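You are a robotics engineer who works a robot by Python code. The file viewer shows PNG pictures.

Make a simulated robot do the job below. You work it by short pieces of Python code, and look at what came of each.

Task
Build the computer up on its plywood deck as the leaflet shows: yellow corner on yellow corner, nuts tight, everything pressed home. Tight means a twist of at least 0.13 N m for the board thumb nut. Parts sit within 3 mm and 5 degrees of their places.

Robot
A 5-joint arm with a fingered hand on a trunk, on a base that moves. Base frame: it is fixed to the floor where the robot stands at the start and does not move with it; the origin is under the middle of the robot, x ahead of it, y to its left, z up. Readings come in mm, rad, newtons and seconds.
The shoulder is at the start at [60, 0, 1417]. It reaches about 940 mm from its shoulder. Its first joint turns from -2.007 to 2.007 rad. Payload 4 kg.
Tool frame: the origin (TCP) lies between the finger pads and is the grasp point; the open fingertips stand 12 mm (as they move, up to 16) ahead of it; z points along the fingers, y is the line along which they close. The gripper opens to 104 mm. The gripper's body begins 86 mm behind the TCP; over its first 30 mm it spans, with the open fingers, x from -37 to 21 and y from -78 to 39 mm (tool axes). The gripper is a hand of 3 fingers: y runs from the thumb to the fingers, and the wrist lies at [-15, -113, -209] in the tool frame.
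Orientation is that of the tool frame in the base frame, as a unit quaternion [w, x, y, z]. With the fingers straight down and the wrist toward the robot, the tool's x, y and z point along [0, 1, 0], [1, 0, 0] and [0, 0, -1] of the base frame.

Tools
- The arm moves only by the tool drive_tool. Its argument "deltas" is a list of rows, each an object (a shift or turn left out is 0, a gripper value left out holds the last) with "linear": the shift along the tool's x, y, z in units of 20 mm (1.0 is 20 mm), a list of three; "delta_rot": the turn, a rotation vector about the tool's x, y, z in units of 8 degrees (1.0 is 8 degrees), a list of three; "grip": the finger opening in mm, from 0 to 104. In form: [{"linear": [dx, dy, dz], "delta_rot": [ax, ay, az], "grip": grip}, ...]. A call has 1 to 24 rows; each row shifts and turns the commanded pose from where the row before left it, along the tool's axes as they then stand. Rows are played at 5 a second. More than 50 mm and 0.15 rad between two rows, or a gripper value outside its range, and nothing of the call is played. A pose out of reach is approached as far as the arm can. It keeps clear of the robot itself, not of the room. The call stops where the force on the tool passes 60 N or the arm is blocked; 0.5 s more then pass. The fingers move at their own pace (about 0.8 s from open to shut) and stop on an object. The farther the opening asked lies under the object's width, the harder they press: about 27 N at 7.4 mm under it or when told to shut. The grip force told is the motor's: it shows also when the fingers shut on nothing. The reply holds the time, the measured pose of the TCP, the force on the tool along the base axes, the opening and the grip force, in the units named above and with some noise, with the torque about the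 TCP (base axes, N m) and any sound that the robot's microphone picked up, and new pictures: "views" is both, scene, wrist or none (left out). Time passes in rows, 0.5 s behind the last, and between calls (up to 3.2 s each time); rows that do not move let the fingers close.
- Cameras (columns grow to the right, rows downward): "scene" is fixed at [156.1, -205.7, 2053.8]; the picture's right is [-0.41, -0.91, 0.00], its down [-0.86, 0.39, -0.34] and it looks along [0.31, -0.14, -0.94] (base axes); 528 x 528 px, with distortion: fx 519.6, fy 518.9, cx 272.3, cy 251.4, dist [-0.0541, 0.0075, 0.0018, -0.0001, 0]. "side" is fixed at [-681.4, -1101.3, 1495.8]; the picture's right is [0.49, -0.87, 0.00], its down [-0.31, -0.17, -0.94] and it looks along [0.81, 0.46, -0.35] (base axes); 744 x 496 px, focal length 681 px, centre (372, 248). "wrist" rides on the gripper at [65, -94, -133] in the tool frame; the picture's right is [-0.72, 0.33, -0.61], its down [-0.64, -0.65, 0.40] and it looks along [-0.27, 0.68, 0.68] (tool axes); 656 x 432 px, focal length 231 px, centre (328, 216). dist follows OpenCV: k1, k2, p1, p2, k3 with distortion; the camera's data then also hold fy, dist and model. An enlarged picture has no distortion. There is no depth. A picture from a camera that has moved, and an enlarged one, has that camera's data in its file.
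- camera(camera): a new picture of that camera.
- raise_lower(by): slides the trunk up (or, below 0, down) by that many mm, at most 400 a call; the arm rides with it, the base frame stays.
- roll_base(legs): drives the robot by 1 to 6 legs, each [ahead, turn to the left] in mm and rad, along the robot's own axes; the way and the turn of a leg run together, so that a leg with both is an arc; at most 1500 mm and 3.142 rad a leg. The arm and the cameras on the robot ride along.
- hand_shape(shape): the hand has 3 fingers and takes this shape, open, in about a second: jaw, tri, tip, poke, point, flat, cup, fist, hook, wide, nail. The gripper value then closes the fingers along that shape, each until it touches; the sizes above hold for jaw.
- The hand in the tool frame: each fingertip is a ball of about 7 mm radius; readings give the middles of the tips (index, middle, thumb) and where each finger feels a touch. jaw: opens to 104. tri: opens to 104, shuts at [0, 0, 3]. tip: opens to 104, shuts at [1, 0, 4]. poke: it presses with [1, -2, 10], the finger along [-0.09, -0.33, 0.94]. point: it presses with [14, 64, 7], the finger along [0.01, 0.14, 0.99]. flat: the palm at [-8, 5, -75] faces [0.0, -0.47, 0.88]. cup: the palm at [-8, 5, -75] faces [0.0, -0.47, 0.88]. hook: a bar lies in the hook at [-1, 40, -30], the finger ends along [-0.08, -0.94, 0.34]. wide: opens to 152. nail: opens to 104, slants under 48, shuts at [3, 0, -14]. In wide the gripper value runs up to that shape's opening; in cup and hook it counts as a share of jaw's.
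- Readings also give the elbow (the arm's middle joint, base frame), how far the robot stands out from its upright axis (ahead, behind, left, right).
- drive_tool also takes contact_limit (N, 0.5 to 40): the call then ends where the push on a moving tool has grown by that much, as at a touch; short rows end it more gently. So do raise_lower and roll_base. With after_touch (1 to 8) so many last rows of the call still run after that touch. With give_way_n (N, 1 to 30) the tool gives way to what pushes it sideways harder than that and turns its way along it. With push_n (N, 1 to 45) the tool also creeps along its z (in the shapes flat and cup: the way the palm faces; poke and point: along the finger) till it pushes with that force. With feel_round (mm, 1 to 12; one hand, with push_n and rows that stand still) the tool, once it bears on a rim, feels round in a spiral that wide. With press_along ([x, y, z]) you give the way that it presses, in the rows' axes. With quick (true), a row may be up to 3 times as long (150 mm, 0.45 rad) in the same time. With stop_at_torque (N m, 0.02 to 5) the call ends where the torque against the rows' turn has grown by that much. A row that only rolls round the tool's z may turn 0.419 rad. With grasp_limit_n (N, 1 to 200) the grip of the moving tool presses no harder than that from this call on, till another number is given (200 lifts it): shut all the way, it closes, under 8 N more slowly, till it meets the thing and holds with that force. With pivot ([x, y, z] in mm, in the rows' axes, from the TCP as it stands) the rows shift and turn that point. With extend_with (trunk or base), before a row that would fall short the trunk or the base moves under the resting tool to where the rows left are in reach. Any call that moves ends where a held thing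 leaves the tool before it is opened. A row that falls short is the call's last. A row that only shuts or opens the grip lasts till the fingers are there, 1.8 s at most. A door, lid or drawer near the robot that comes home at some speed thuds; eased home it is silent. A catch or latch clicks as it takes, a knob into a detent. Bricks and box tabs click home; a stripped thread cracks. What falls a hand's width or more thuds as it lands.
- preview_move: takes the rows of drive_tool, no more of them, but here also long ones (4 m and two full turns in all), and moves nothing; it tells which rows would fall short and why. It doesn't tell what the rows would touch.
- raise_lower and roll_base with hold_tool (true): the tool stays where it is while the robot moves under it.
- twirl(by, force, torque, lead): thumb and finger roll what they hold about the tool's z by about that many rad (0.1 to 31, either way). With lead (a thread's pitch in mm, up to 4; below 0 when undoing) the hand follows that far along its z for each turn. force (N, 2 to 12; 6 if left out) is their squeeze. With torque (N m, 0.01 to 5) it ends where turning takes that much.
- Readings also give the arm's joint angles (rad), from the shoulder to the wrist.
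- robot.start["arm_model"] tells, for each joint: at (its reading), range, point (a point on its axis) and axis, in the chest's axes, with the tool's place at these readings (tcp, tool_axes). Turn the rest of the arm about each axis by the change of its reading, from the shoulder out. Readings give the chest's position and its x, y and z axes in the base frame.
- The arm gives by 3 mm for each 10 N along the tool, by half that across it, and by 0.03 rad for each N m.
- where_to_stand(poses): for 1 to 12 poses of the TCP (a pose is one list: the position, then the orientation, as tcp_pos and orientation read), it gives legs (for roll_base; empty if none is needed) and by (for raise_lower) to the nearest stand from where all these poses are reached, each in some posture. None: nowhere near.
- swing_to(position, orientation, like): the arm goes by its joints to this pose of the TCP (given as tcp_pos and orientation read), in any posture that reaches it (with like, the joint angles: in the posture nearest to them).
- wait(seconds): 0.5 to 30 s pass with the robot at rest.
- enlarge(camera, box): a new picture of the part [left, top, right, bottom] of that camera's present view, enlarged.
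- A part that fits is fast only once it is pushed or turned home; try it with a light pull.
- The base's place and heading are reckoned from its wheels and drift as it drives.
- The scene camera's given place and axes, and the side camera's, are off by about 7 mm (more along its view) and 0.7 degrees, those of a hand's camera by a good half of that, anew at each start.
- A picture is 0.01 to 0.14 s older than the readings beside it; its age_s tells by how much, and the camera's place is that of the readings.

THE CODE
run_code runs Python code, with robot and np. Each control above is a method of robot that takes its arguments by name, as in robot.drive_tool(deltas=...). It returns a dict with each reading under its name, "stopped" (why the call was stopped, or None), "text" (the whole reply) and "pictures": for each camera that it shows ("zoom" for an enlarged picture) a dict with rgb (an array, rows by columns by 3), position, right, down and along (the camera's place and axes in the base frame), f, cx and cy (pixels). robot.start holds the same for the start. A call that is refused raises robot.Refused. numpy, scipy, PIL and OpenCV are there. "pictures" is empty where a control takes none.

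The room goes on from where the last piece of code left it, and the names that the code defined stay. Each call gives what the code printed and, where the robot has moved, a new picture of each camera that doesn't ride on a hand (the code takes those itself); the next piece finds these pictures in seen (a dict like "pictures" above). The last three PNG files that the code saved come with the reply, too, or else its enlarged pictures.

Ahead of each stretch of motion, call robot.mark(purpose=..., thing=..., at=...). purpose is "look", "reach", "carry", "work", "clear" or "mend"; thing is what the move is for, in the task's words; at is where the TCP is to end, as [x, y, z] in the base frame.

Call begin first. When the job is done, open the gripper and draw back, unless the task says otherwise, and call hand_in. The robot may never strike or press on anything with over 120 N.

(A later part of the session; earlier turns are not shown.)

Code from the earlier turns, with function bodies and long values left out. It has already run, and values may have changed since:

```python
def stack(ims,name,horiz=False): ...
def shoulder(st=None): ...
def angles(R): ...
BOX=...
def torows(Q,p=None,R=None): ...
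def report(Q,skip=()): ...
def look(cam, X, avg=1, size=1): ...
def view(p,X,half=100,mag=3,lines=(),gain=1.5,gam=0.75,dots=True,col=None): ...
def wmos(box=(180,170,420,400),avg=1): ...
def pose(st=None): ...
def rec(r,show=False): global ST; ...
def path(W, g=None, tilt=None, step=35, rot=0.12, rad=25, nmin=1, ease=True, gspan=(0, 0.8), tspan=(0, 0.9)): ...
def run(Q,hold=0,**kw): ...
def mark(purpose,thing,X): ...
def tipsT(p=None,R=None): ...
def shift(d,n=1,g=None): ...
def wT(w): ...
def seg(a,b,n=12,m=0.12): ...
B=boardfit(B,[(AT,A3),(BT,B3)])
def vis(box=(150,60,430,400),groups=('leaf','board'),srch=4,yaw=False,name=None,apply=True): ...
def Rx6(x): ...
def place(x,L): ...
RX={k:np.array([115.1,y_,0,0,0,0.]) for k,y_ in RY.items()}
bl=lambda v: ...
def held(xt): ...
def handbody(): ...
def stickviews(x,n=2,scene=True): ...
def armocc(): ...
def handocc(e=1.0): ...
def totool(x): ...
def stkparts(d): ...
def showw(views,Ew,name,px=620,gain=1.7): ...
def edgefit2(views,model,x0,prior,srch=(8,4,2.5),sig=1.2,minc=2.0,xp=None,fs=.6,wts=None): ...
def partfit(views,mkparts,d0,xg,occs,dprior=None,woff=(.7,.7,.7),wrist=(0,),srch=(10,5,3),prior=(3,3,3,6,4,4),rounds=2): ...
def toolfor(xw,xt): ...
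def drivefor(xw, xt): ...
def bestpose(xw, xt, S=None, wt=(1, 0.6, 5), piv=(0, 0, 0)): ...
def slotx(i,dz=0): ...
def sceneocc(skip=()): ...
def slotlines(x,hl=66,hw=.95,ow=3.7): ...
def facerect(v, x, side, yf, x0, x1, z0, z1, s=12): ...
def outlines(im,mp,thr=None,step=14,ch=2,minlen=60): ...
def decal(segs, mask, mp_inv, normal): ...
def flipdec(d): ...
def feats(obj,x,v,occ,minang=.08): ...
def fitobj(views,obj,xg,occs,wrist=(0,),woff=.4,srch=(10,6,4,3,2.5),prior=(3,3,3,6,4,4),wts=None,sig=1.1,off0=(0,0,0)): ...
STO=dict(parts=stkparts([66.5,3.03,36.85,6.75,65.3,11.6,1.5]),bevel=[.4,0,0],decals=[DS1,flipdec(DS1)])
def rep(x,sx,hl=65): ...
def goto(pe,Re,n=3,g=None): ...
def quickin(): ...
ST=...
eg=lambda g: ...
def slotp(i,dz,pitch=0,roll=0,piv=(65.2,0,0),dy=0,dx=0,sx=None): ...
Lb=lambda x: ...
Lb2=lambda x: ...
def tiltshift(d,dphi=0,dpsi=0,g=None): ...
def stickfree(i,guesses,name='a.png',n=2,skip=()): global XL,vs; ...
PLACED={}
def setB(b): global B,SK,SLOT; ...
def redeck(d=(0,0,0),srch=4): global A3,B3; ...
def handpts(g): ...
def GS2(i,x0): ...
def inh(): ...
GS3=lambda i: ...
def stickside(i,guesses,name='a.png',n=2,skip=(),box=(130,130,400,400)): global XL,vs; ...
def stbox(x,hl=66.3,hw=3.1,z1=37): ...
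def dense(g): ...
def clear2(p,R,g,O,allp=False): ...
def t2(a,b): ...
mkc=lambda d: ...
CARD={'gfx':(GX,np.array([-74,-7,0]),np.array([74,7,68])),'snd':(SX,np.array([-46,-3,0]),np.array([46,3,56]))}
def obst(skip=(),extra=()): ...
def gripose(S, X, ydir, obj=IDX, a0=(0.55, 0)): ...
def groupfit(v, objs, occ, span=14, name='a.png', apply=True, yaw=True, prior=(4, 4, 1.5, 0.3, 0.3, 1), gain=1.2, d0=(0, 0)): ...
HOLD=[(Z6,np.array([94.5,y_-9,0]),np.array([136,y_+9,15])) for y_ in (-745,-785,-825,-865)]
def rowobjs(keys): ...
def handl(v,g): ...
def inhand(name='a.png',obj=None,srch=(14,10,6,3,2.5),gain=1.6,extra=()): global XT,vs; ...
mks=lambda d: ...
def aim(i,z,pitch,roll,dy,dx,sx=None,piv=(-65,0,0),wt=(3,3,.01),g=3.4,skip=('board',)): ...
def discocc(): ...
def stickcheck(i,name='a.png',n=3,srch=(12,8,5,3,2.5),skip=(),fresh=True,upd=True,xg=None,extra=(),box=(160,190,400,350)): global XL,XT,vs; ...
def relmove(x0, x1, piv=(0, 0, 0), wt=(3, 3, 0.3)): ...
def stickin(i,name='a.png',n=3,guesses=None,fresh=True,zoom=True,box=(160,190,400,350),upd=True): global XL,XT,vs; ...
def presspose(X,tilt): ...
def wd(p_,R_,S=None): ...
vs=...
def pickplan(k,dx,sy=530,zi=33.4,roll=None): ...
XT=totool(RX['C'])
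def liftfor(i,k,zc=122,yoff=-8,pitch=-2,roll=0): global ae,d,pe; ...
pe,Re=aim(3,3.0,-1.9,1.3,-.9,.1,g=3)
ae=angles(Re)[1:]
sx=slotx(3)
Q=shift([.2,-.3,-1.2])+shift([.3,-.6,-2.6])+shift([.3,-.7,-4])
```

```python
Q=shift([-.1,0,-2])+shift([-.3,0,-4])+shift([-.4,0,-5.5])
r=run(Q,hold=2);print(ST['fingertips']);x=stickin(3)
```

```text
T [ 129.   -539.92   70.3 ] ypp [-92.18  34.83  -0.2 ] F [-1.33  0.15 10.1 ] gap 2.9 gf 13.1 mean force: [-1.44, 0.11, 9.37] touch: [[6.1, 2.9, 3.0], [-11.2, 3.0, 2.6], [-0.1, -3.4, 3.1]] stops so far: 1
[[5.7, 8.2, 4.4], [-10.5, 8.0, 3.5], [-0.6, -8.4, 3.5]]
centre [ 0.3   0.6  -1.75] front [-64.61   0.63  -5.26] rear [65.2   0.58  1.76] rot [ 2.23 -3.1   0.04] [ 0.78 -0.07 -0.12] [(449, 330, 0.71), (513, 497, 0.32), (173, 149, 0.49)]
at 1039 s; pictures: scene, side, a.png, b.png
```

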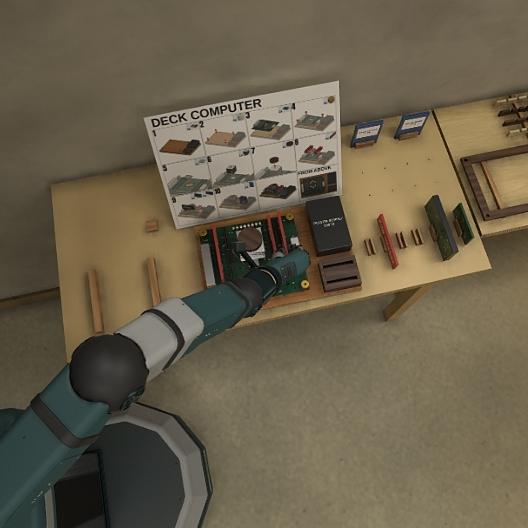

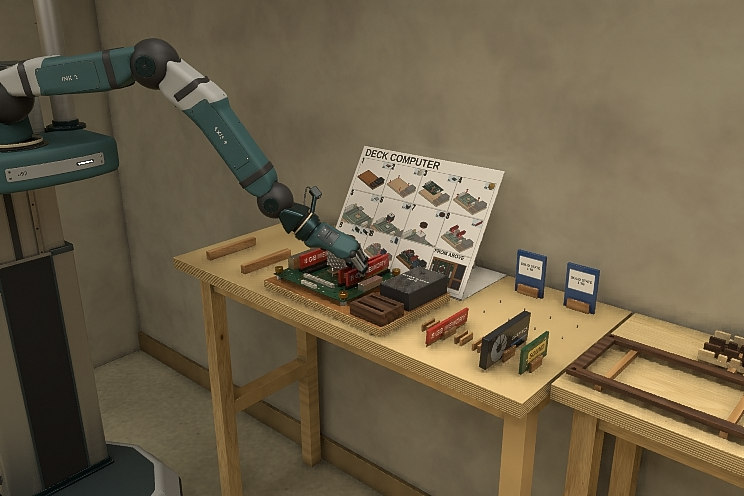

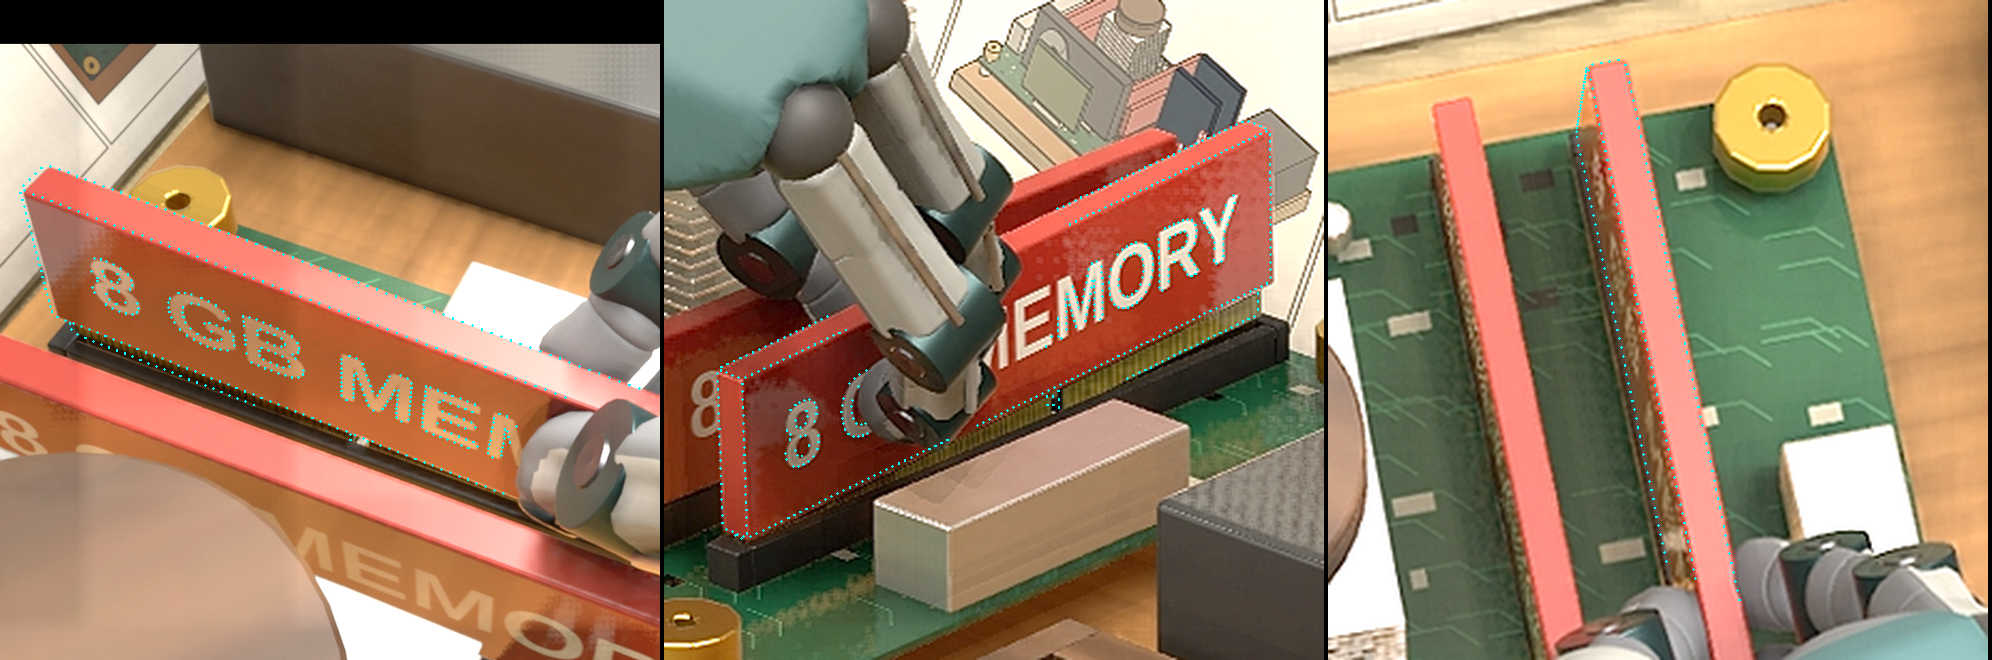

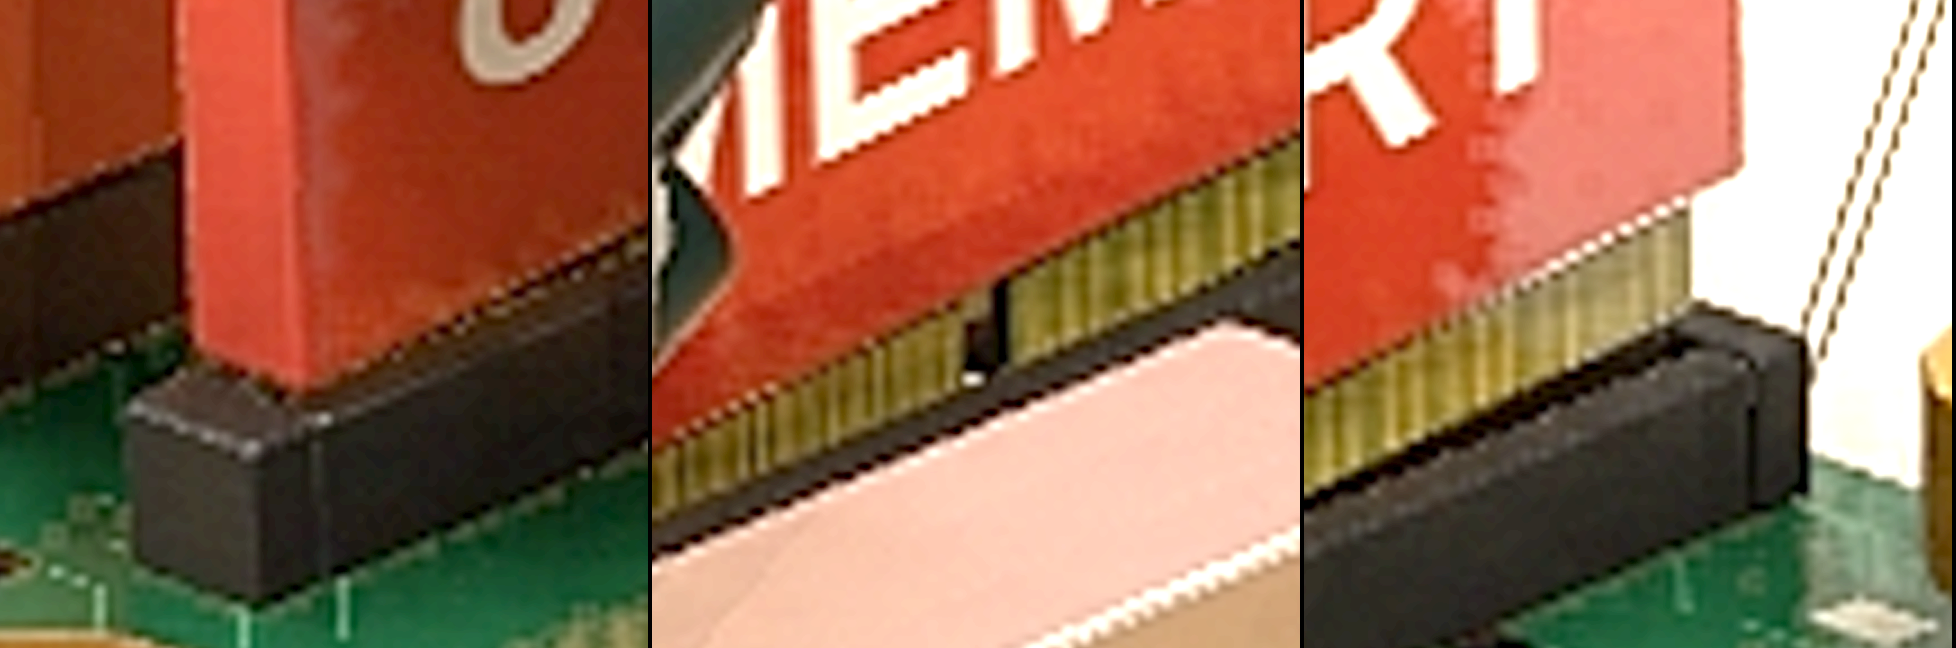

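```python
XS4=XL.copy();p,R=pose();mark('clear','RAM stick',p+[0,0,24])
Q=shift([0,-.4,3])+shift([0,-.9,6])+shift([0,-1,7],g=8.)+shift([0,-1,8],g=8.)+shift([0,-1,14],g=8.)+shift([0,-1,23],g=8.)+shift([0,-1,31],g=8.)
r=run(Q,grasp_limit_n=5);print(tipsT().round(1));x=stickin(3,upd=False,zoom=False,guesses=[XS4]);XS4=x.copy()
Xp=place(XS4,[3,0,36.85])+[0,0,7+5]
for tl in ((0,0),(-3,0),(-5,-3),(0,-4),(-4,-5)):
    pp,Rp,ap=presspose(Xp,tl);print(tl,Rp[:,2].round(2),clear2(pp-[-3,0,13],Rp,0,obst(),True)[:2],(np.array([[6.8,0,3.6],[-10.5,2.9,2.6],[-2.3,2.4,1.2]])@Rp.T).round(1).tolist(),wd(pp-[0,0,25],Rp))
```

```text
T [ 128.53 -538.89   96.19] ypp [-92.17  34.62   0.08] F [-0.32 -0.74 -1.  ] gap 7.4 gf 0.0 stops so far: 1
[[ 135.9 -550.6   95.9]
 [ 121.  -550.3   86.3]
 [ 130.8 -526.9   94.2]]
centre [ 0.22  0.58 -1.69] front [-64.69   0.53  -5.15] rear [65.13  0.63  1.77] rot [ 1.35 -3.05  0.08] [0.65 0.11 0.36] [(460, 370, 0.48), (730, 701, 0.3), (157, 131, 0.48)]
(0, 0) [ 0.  0. -1.] [('s3', (7.5, 14)), ('disc', (18.5, 44))] [[5.4, 4.2, -3.6], [-6.5, -8.8, -2.6], [-0.3, -3.3, -1.2]] 653
(-3, 0) [-0.04 -0.04 -1.  ] [('s3', (8.4, 14)), ('disc', (18.6, 18))] [[4.9, 4.4, -4.0], [-5.9, -9.3, -2.0], [-0.1, -3.4, -1.1]] 653
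(-5, -3) [-0.03 -0.1  -0.99] [('s3', (8.6, 14)), ('disc', (16.6, 18))] [[4.8, 4.4, -4.2], [-5.5, -9.6, -1.5], [0.0, -3.4, -0.9]] 644
(0, -4) [ 0.04 -0.05 -1.  ] [('s3', (7.2, 14)), ('disc', (16.0, 18))] [[5.5, 4.0, -3.6], [-6.4, -8.9, -2.4], [-0.3, -3.4, -1.0]] 641
(-4, -5) [ 0.01 -0.11 -0.99] [('s3', (8.2, 14)), ('disc', (15.4, 18))] [[5.0, 4.2, -4.1], [-5.7, -9.5, -1.6], [-0.0, -3.4, -0.8]] 639
at 1041 s; pictures: scene, side, a.png
```

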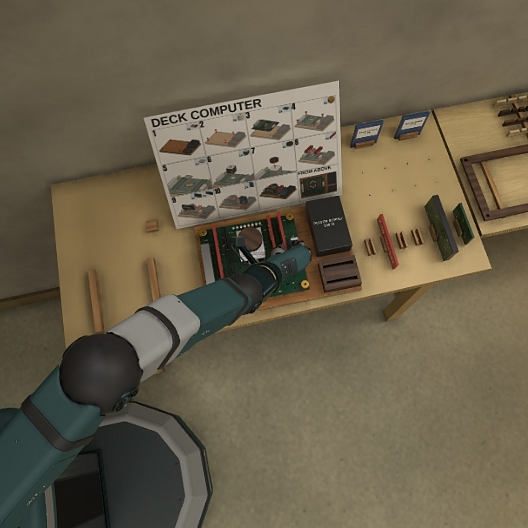

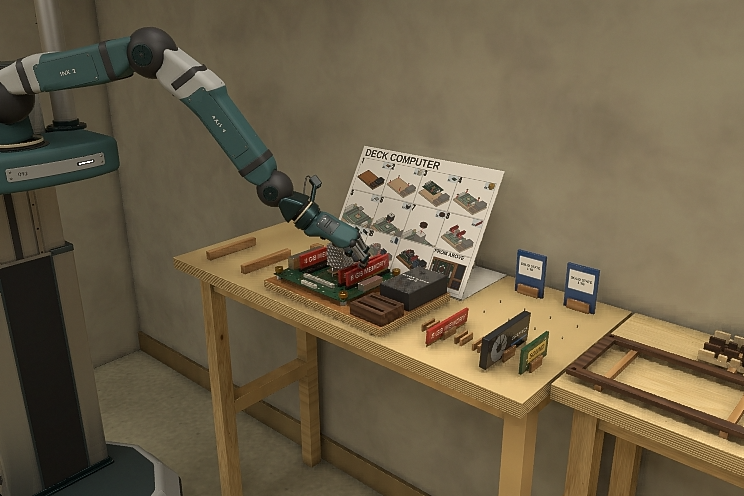

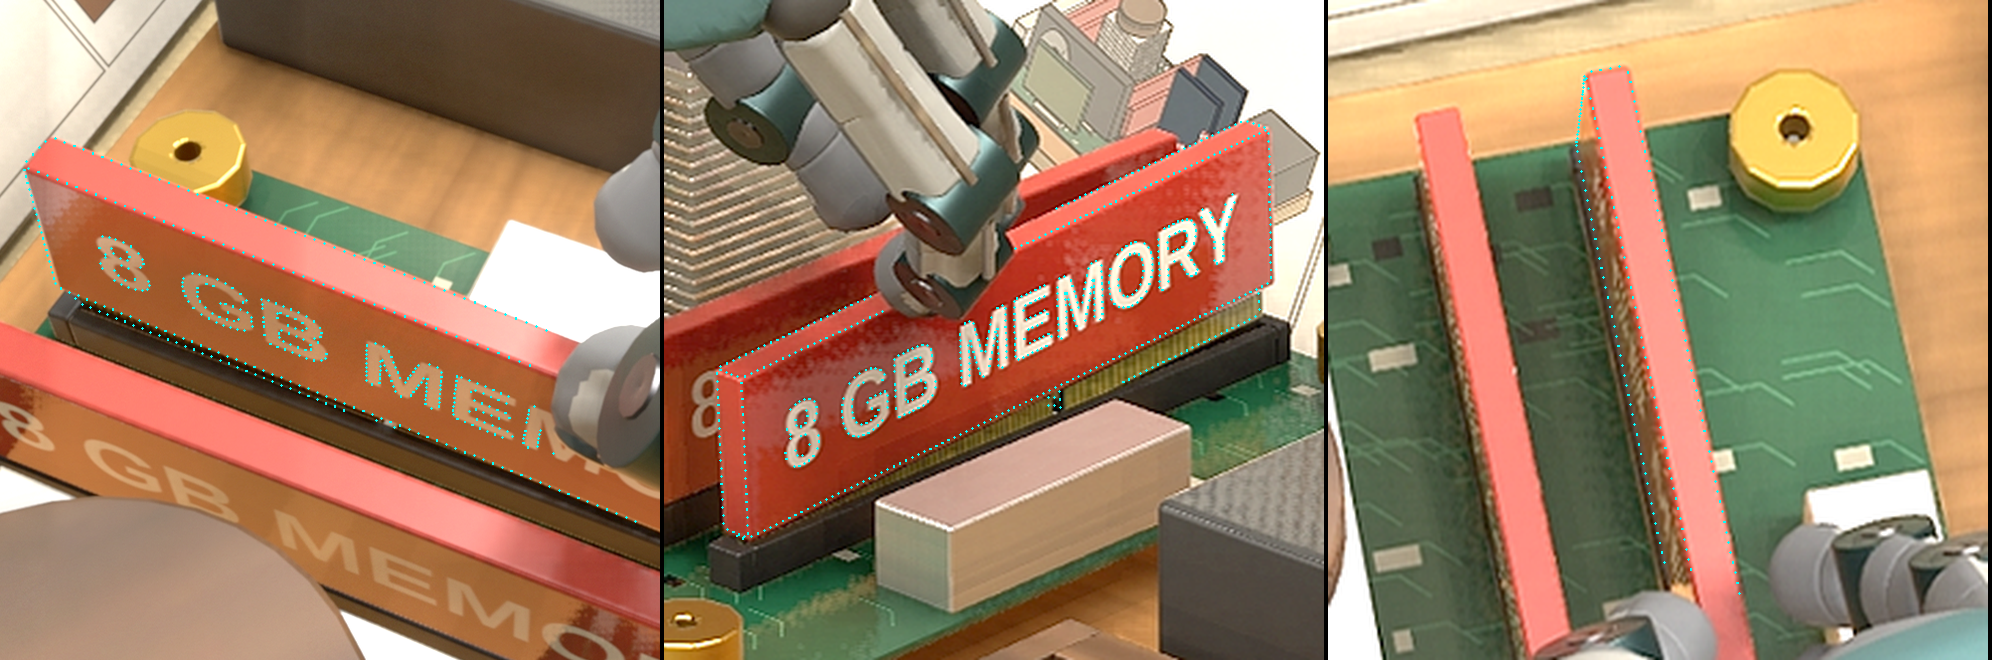

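```python
PT=np.array([6.3,1.5,3.8]);Xp=place(XS4,[4,0,36.85])+[0,0,7+5]
pp,Rp,ap=presspose(Xp,(-4,1));p,R=pose()
Q=path([p+[4,-1,9],pp+[-6,0,7],pp],g=0,tilt=ap,step=18,rot=.13,rad=12,gspan=(.25,.8),tspan=(.0,.85))
Q=[(q[0],q[1],None if i<2 else 0.) for i,q in enumerate(Q)];c=[clear2(q[0],q[1],6 if i<3 else 0,obst((),[('s4',stbox(XS4))]))[1][0] for i,q in enumerate(Q)];print(c);assert min(c)>3
mark('reach','RAM stick',pp)
r=run(Q,hold=2,grasp_limit_n=200);print(ST['fingertips'],'top',place(XS4,[4,0,36.85]),r['time_s'])
q=vis((100,0,560,432),srch=6,yaw=False);print(tipsT().round(1))
p,R=pose();vS=look('side',p,3);vC=look('scene',p,3);w=wT(wmos((200,150,420,350)))
L=[place(XS4,seg([-66,s_,36.85],[66,s_,36.85],60,0)) for s_ in (-3,3)]
stack([view(vS,p+[0,0,0],110,3,bl(vS)+L,col=1),view(w,p+[0,0,0],330,1,bl(w)+L,col=1)],'a.png',True)
```

```text
[9.8, 13.1, 14.8, 14.5, 15.2, 14.5, 13.2, 11.3, 8.8, 4.1]
T [ 152.25 -543.13   94.45] ypp [-46.5   -3.97   0.88] F [-0.66 -0.38  0.2 ] gap 0.0 gf 26.9 mean force: [0.23, -0.15, -0.15] stops so far: 1
[[5.9, 0.8, 2.9], [-13.7, 0.7, 1.8], [-3.0, -0.5, 0.6]] top [ 158.5  -539.01   77.91] 1043.7
n 107 inl 106 med px 0.48 sd [0.15 0.1  0.08] [0.02 0.03 0.02]
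moved [ 0.73  0.4  -0.14] [-0.   -0.08  0.15] S [-320.27   38.19  442.39]
[[ 157.6 -539.4   91. ]
 [ 143.5 -552.7   93.4]
 [ 150.4 -544.4   93.9]]
at 1044 s; pictures: scene, side, a.png
```

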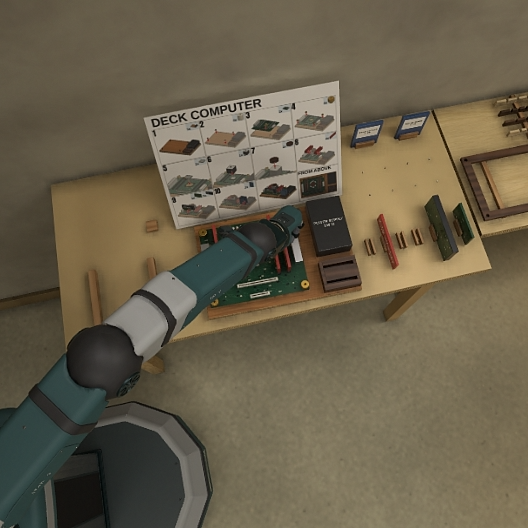

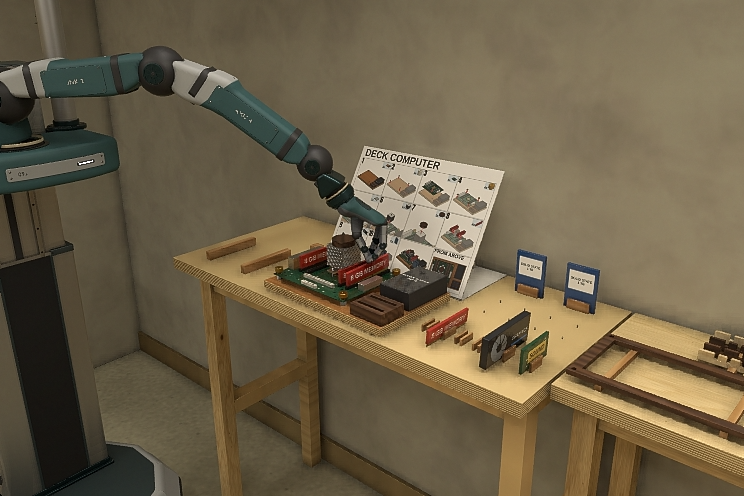

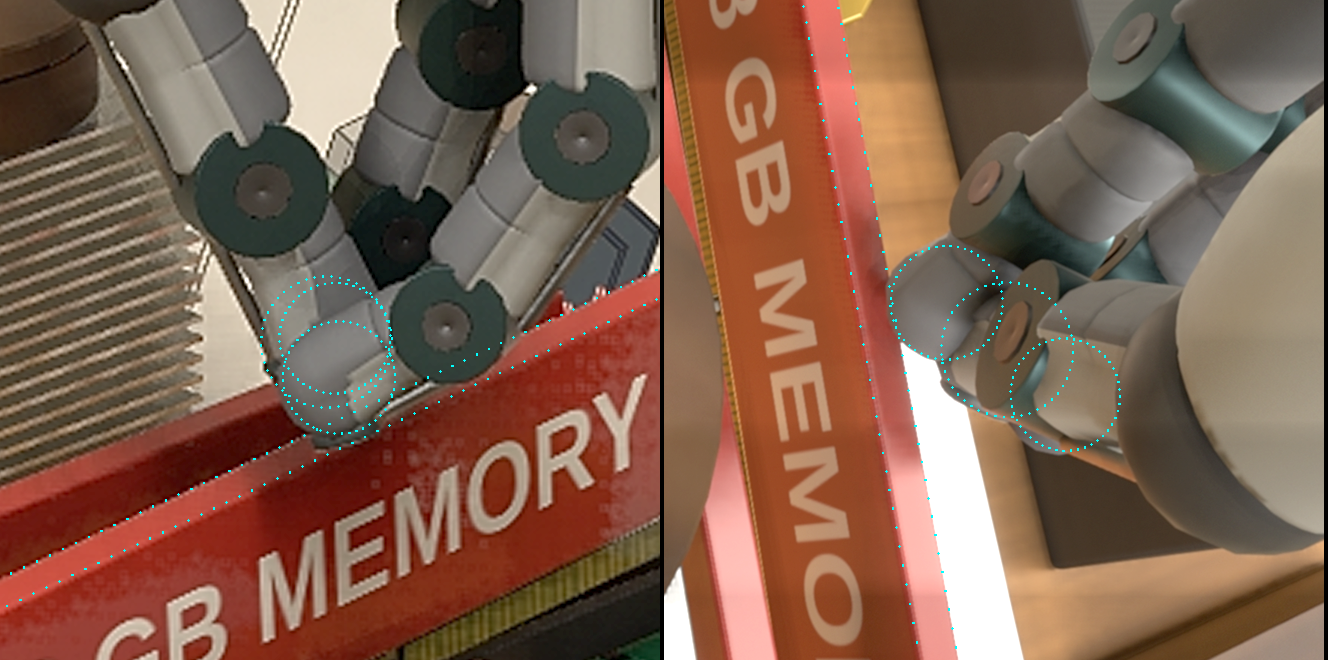

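```python
p,R=pose();mark('work','RAM stick',p+[0,0,-12])
Q=shift([1,.7,-3])+shift([1.5,.8,-6.5])+shift([1.1,.6,-10.5])+shift([.6,.3,-14.5])+shift([.2,0,-18.5])+shift([-.2,-.3,-22.5])+shift([-.5,-.5,-25])
r=run(Q,hold=1,contact_limit=26);print(tipsT().round(1));x=stickin(3,upd=False,guesses=[XS4,slotp(3,-6,0,-2,piv=(0,0,0)),slotp(3,-6,0,2,piv=(0,0,0)),slotp(3,-4,-1.5,-2,piv=(0,0,0))])
```

```text
T [ 160.25 -543.81   81.51] ypp [-46.45  -3.8    0.06] F [ 5.92  0.19 21.2 ] gap 0.0 gf 27.2 touch: [[7.1, -0.4, 4.3], -, -] heard: snap stops so far: 1
[[ 163.2 -538.4   79.2]
 [ 151.4 -554.1   79.1]
 [ 158.6 -546.9   82. ]]
centre [ 0.07  0.74 -6.33] front [-64.93   0.67  -6.39] rear [65.07  0.8  -6.28] rot [ 0.08 -0.05  0.06] [ 0.03  0.81 -0.61] [(219, 141, 0.92), (615, 572, 0.3), (83, 52, 0.99)]
at 1047 s; pictures: scene, side, a.png, b.png
```

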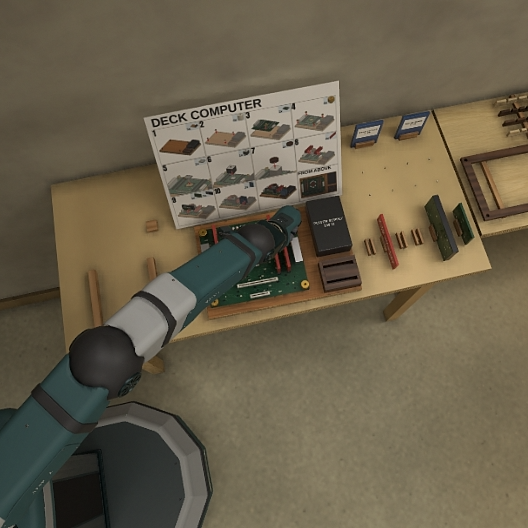

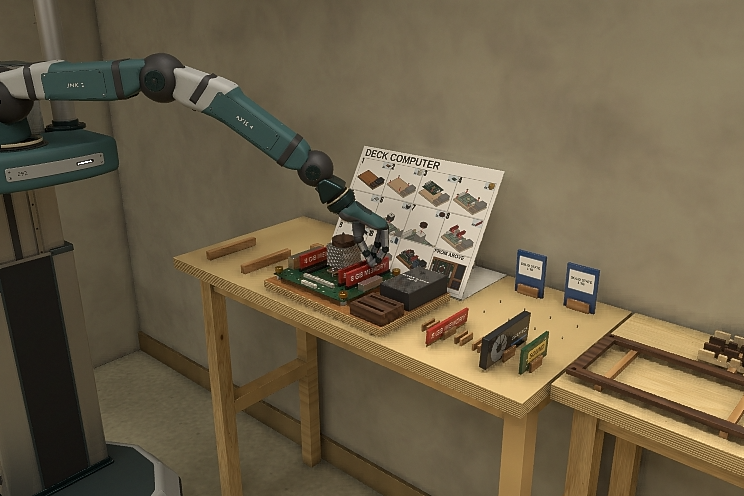

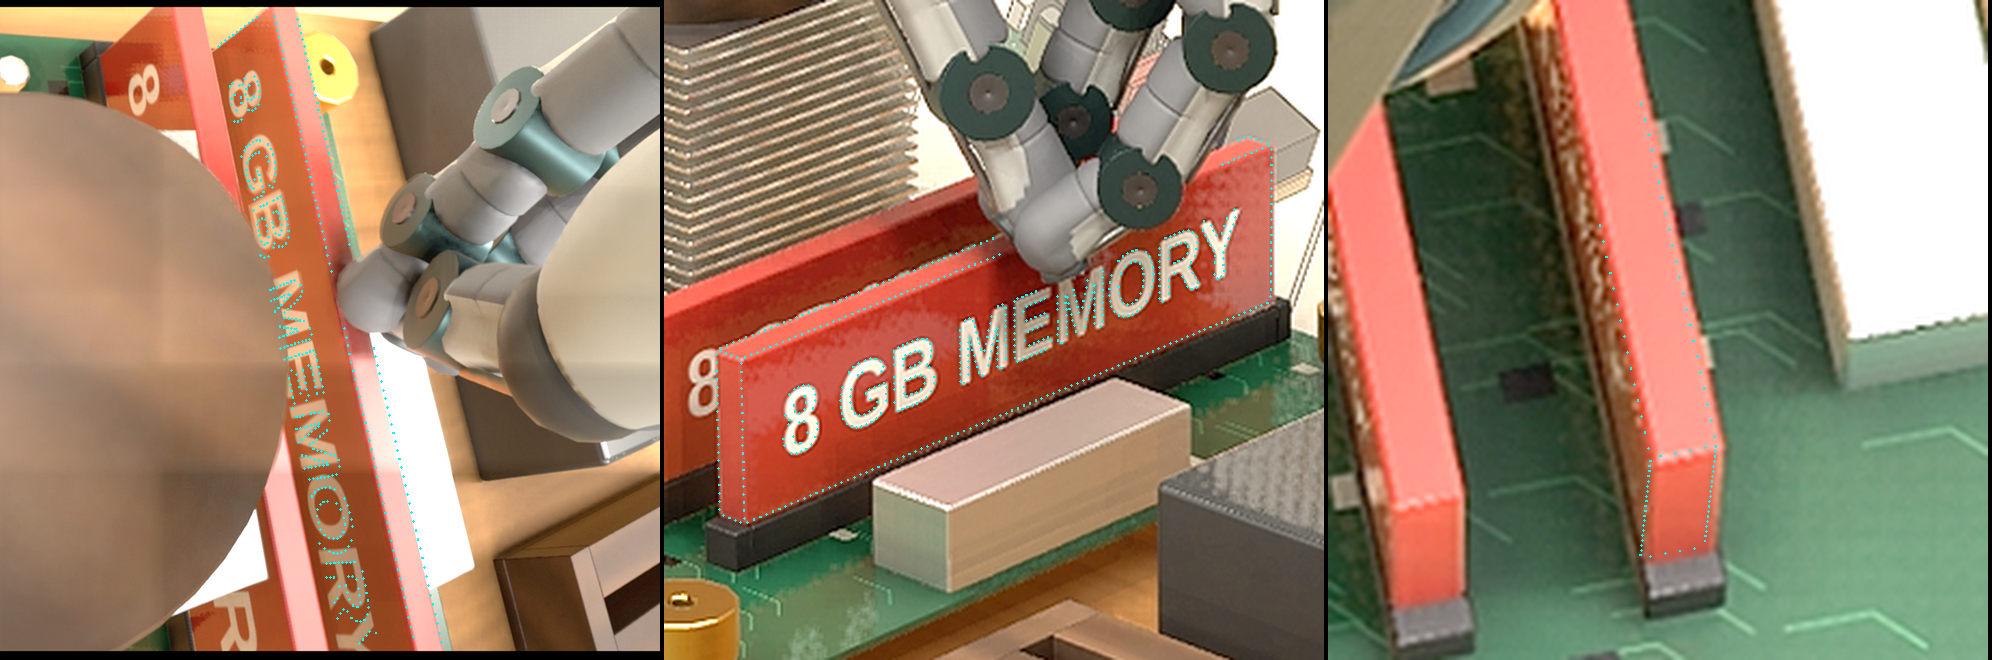

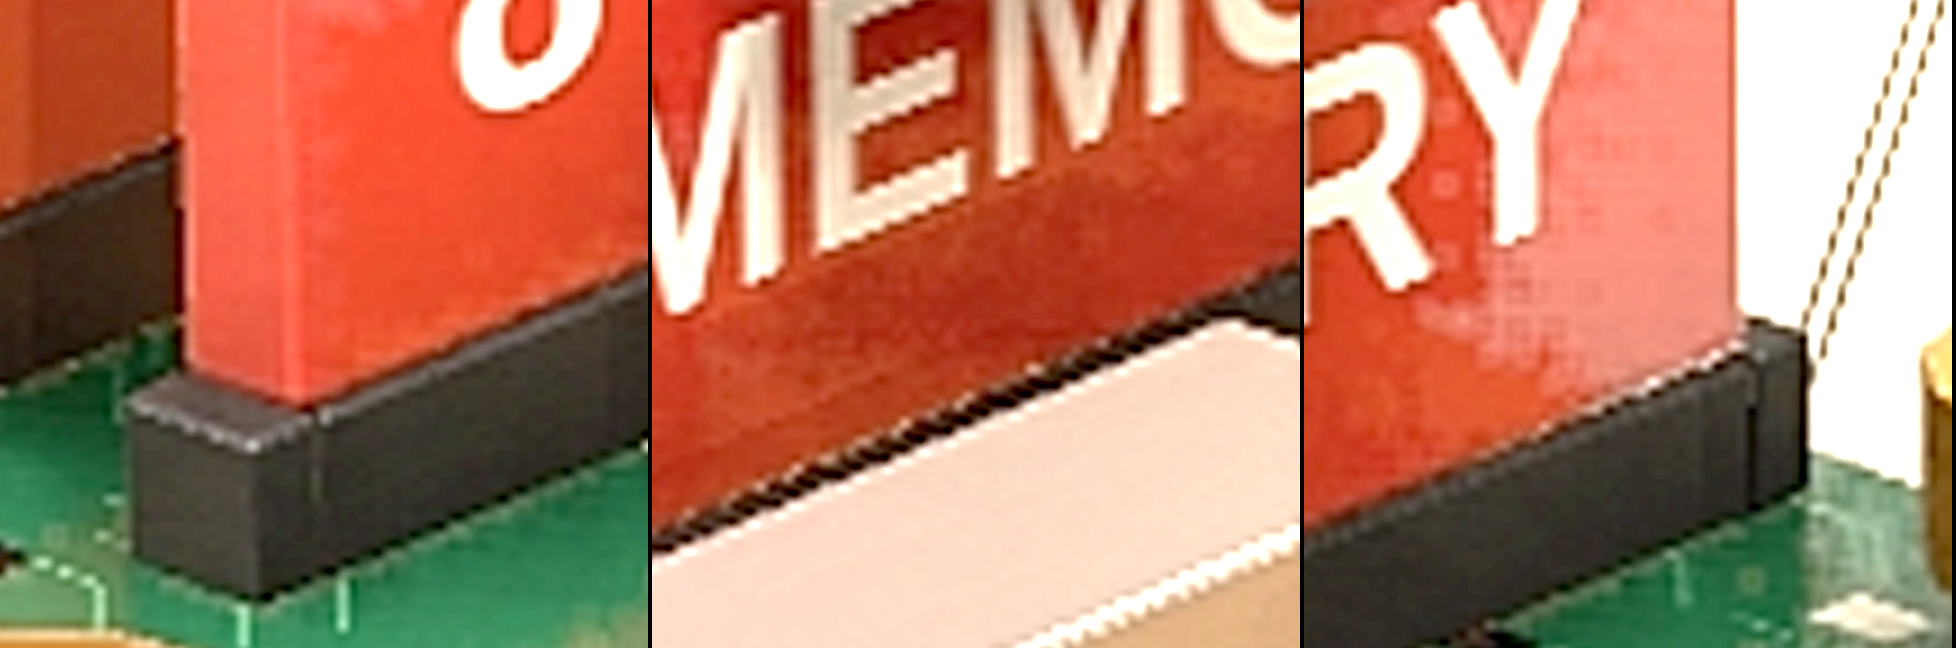

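```python
PLACED['s4']=([22.05-66.3,-76-3.1,0],[22.05+66.3,-76+3.1,37.8]);setB(B)
p,R=pose();mark('clear','RAM stick',p+[0,0,30])
r=run(shift([1.5,0,8])+shift([3,0,19])+shift([2,0,34]))
pD,RD,aD,S=pickplan('B',-36,sy=490,roll=2.5);d=shoulder()[1]-S[1];print(pD,np.degrees(aD),d,[clear2(pD+[0,0,dz],RD,17,obst(('table',))) for dz in (0,10,20)])
ph_=pD+[0,d,0];ph_[2]=114;p,R=pose()
Q=path([np.array([88,-525,122.]),ph_],g=17,tilt=aD,step=32,rad=45,gspan=(.2,.8));report(Q)
c1=min(clear2(q[0],q[1],17,obst())[::-1] for q in Q);c2=min(clear2(Q[-1][0]-[0,t,0],Q[-1][1],17,obst())[::-1] for t in np.arange(0,d,10));print(c1,c2)
assert c1[0][0]>10 and c2[0][0]>15
mark('reach','RAM stick',pD)
r=run(Q,grasp_limit_n=13);r=rec(robot.roll_base(legs=[[round(d,1),0.001]]))
w=wT(wmos((150,190,400,432),1));groupfit(w,rowobjs('B'),handocc(2)+handbody(),name='a.png');print(r['time_s'])
```

```text
T [ 154.53 -542.57  103.7 ] ypp [-46.5   -3.89   0.93] F [ 0.3   0.03 -0.6 ] gap 0.0 gf 27.2 stops so far: 1
[  76.95 -785.72   33.47] [30.76  2.5 ] 331.2124165220092 [('rB', (3.7, 0)), ('rB', (3.2, 7)), ('rB', (5.3, 7))]
rows 11 clear (22.3, 's4', 0, 0) | q (array([-0.66,  0.97,  1.03, -0.37, -0.07]), array([-0.6 ,  1.24,  1.76,  0.24,  0.82]), 641)
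((22.5, 0), 's4') ((29.7, 7), 's4')
T [  77.44 -455.31  115.17] ypp [-90.08  30.9    2.18] F [0.15 0.42 0.8 ] gap 16.3 gf 0.0 stops so far: 1
T [  79.47 -785.46  112.32] ypp [-89.66  30.8    2.32] F [0.57 0.27 0.4 ] gap 16.3 gf 0.1 stops so far: 1
seen shift [ 0.94 -2.52 -2.11] turn [-0.1   0.08  0.29] n 681 604 0.35 tcp moves [-1.1   2.5   2.06]
T [  78.37 -782.96  114.38] [-89.95  30.8    2.32] S [-321.3  -286.    443.35]
1053.3
at 1053 s; pictures: scene, side, a.png
```

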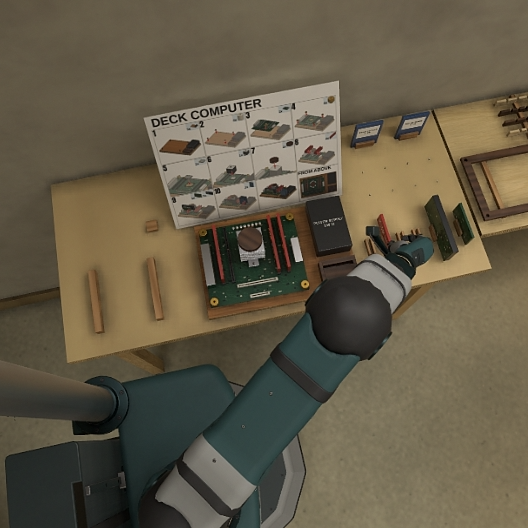

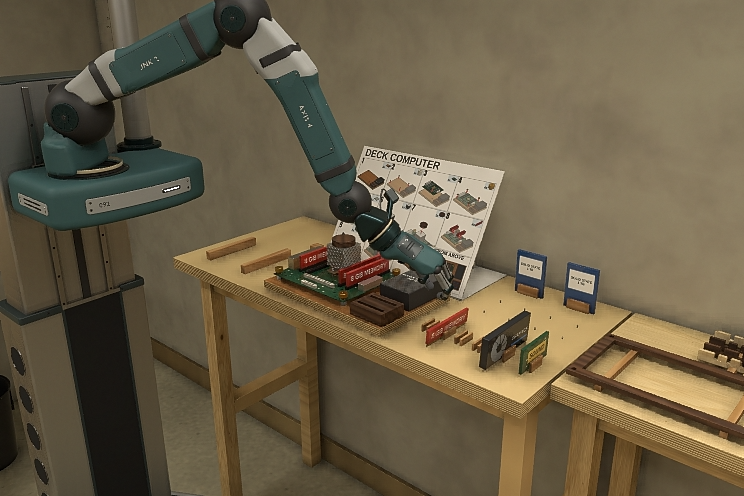

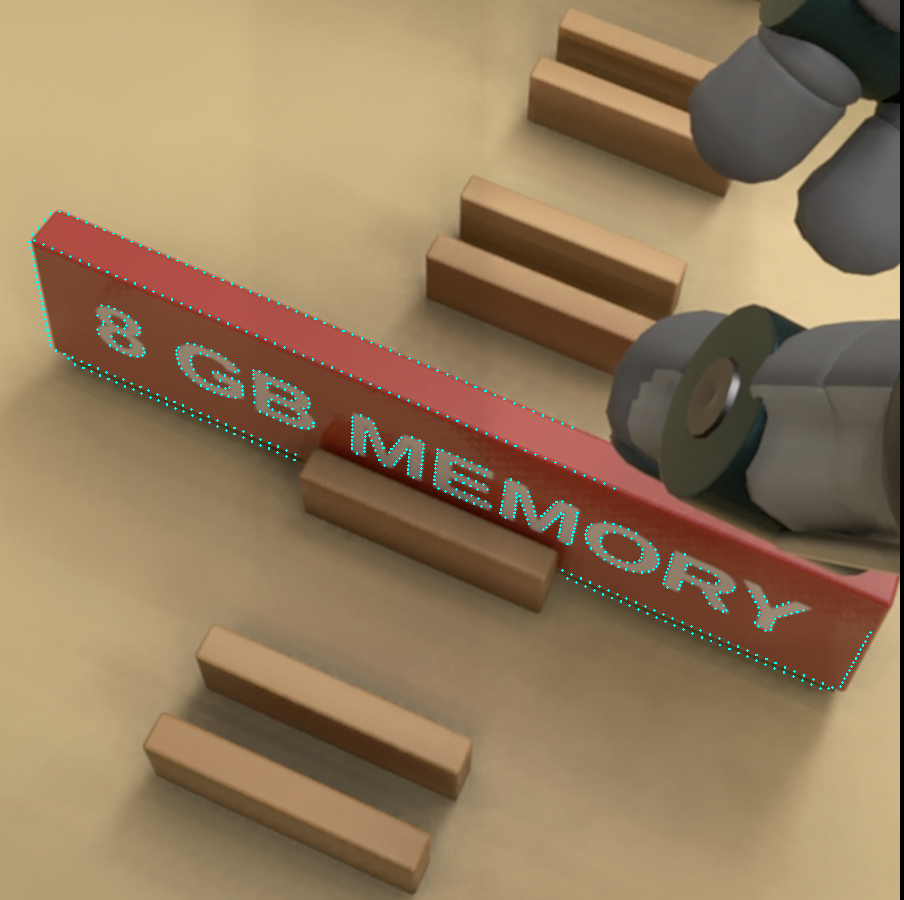

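```python
for dx in (-35,-37,-39):
    pD,RD,aD,S=pickplan('B',dx,sy=0,zi=33.6,roll=2.5);x_=RX['B'].copy();x_[1]+=np.radians(2.5-5.9)*11;x_[3]=2.5/.573
    xt=((x_[:3]-pD)@RD,RD.T@Rx6(x_));p2,R2=toolfor(slotp(1,-1,-3.5,1.5,piv=(0,0,0),dx=.3),xt);print(dx,np.degrees(aD),clear2(p2,R2,3,obst(('board',)),True)[:2],clear2(p2,R2,8,obst(('board',)),True)[:2])
pD,RD,aD,S=pickplan('B',-37,sy=0,zi=33.6,roll=2.5);print(clear2(pD,RD,16.3,obst(('table','rB')),True))
Q=path([pD+[0,-.5,25],pD+[0,0,.8]],tilt=aD,step=24,tspan=(0,.6));r=run(Q,hold=1)
w=wT(wmos((150,190,400,432),1));groupfit(w,rowobjs('B'),handocc(2)+handbody(),span=3,name='a.png',yaw=False);print(tipsT().round(1),pose()[0]-pD)
```

```text
-35 [30.5  2.5] [('s1', (1.6, 41)), ('hs', (4.2, 2))] [('s1', (-0.9, 41)), ('hs', (2.9, 30))]
-37 [30.32  2.5 ] [('s1', (1.6, 41)), ('hs', (5.9, 2))] [('s1', (-0.9, 41)), ('hs', (4.5, 30))]
-39 [30.14  2.5 ] [('s1', (1.5, 41)), ('hs', (7.6, 30))] [('s1', (-0.9, 41)), ('hs', (6.2, 30))]
[('bay', (50.8, 18)), ('deck', (59.1, 43)), ('psu', (68.4, 44))]
T [  76.21 -785.53   35.7 ] ypp [-89.99  30.34   2.48] F [-0.19  0.78  0.2 ] gap 16.3 gf 0.0 stops so far: 1
seen shift [ 0.38 -0.55  0.59] turn [-0.16  0.1  -0.06] n 549 413 0.46 tcp moves [-0.44  0.41 -0.66]
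T [  75.77 -785.12   35.04] [-89.99  30.34   2.48] S [-321.94 -285.38  443.49]
[[  82.8 -800.    34.6]
 [  68.6 -800.4   26. ]
 [  77.6 -768.9   32.9]] [-0.17  0.61  1.32]
at 1055 s; pictures: scene, side, a.png
```

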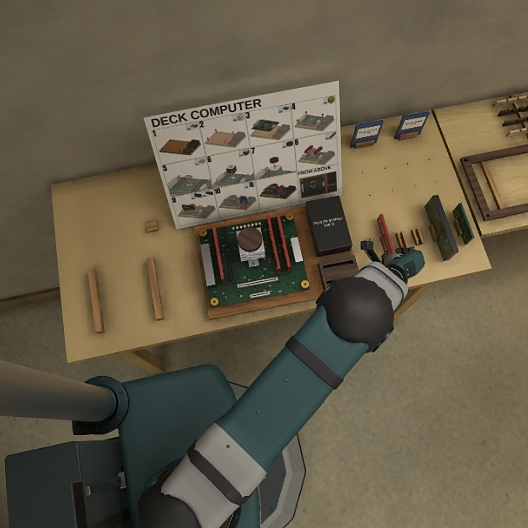

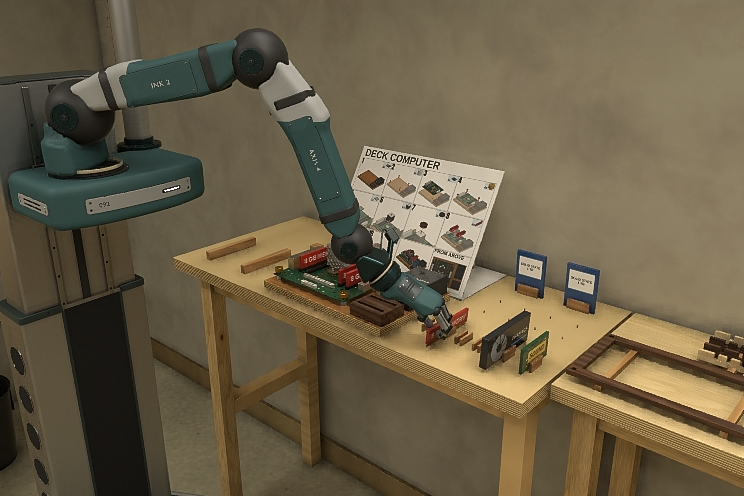

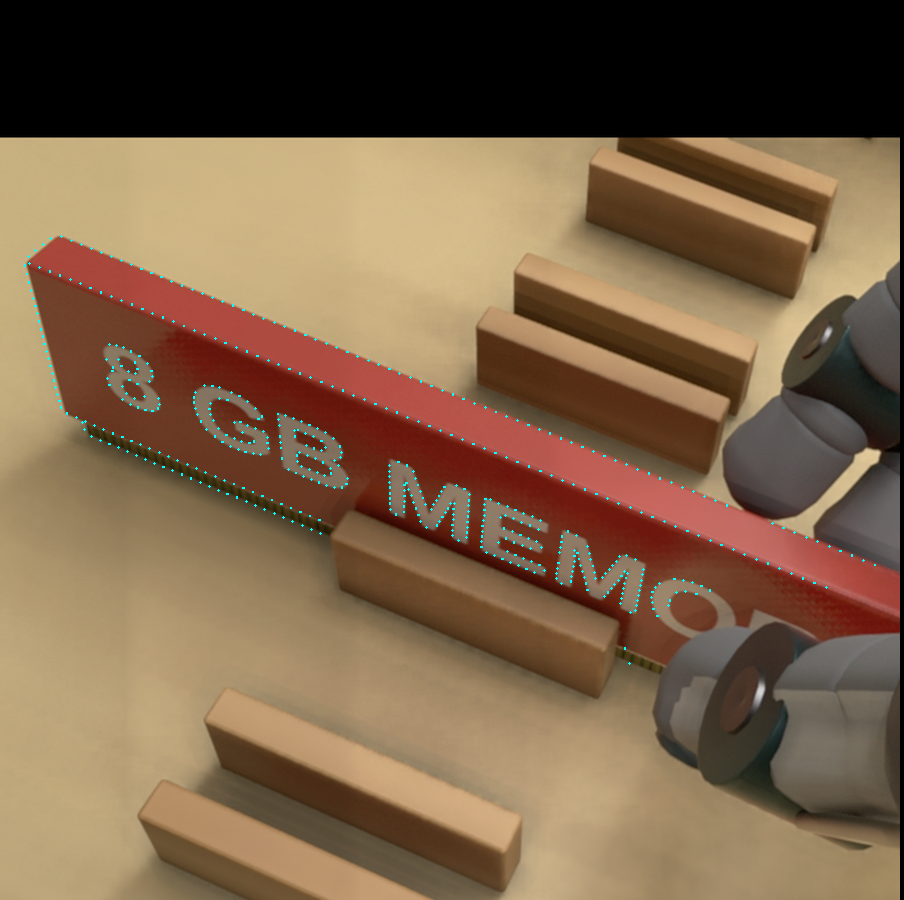

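```python
rows=torows(shift([2,-.5,-1.2]))+[{},{'grip':0.},{}]
r=rec(robot.drive_tool(deltas=rows,grasp_limit_n=13));print(ST['fingertips'],tipsT().round(1))
assert 2<r['finger_gap']<6 and r['grip_force']>10
vs=stickviews(x_);HO=handocc()+handbody()+HOLD+list(CARD.values())
x,off,inf,Ew=fitobj(vs,STO,x_,[HO,HO+armocc(),HO+armocc()],srch=(14,10,6,3,2.5),woff=.5);print(x[:3],x[3:]*.573,off,inf[0]);RX['B']=x;XT=totool(x+np.r_[off,0,0,0])
Q=liftfor(1,'B',zc=168,yoff=10,roll=1.5)
mark('carry','RAM stick',pe)
r=run(Q,hold=1);RX.pop('B');BOX.pop('rB');inhand();print(ST['fingertips'])
```

```text
T [  76.95 -786.9    34.32] ypp [-89.98  30.4    2.39] F [ 0.7  -1.73 -0.2 ] gap 2.9 gf 12.6 mean force: [-0.3, -0.31, 0.27] touch: [[6.5, 1.1, 4.1], [-12.0, 1.7, 4.0], [-0.4, -3.0, 2.0]] stops so far: 1
[[6.0, 6.9, 4.1], [-11.6, 6.9, 3.7], [-0.1, -9.8, 2.7]] [[  84.2 -793.8   33.5]
 [  68.8 -793.4   25. ]
 [  78.2 -777.    32.3]]
[ 114.63 -784.44    0.33] [ 2.09  0.17 -0.81] [-0.55 -0.62  0.68] [(514, 387, 0.33), (404, 376, 0.31), (485, 481, 0.31)]
drive -426.63036851954433 [ 121.71 -410.68   78.99] [32.58  1.77]
T [ 121.52 -826.44  168.29] ypp [-90.19  32.5    1.86] F [-0.64 -0.57 -1.1 ] gap 3.6 gf 13.0 touch: [[5.3, 2.2, 3.1], [-11.5, 2.1, 2.6], [0.8, -4.1, 1.9]] stops so far: 1
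[ 159.63 -821.59  134.8 ] [ 4.75 -0.23 -0.16] off [-0.63 -1.01  1.12] ([(570, 482, 0.33), (453, 395, 0.31), (542, 501, 0.31)], array([0.07, 0.05, 0.05, 0.15, 0.1 , 0.06]))
slip [-0.86  2.49 -0.43] [3.18 1.7  0.9 ]
[14.14 -2.91 47.53] [-177.08  -32.27   -0.04]
[[6.0, 6.9, 4.1], [-10.5, 7.4, 3.8], [-0.1, -9.8, 2.7]]
at 1059 s; pictures: scene, side, a.png
```

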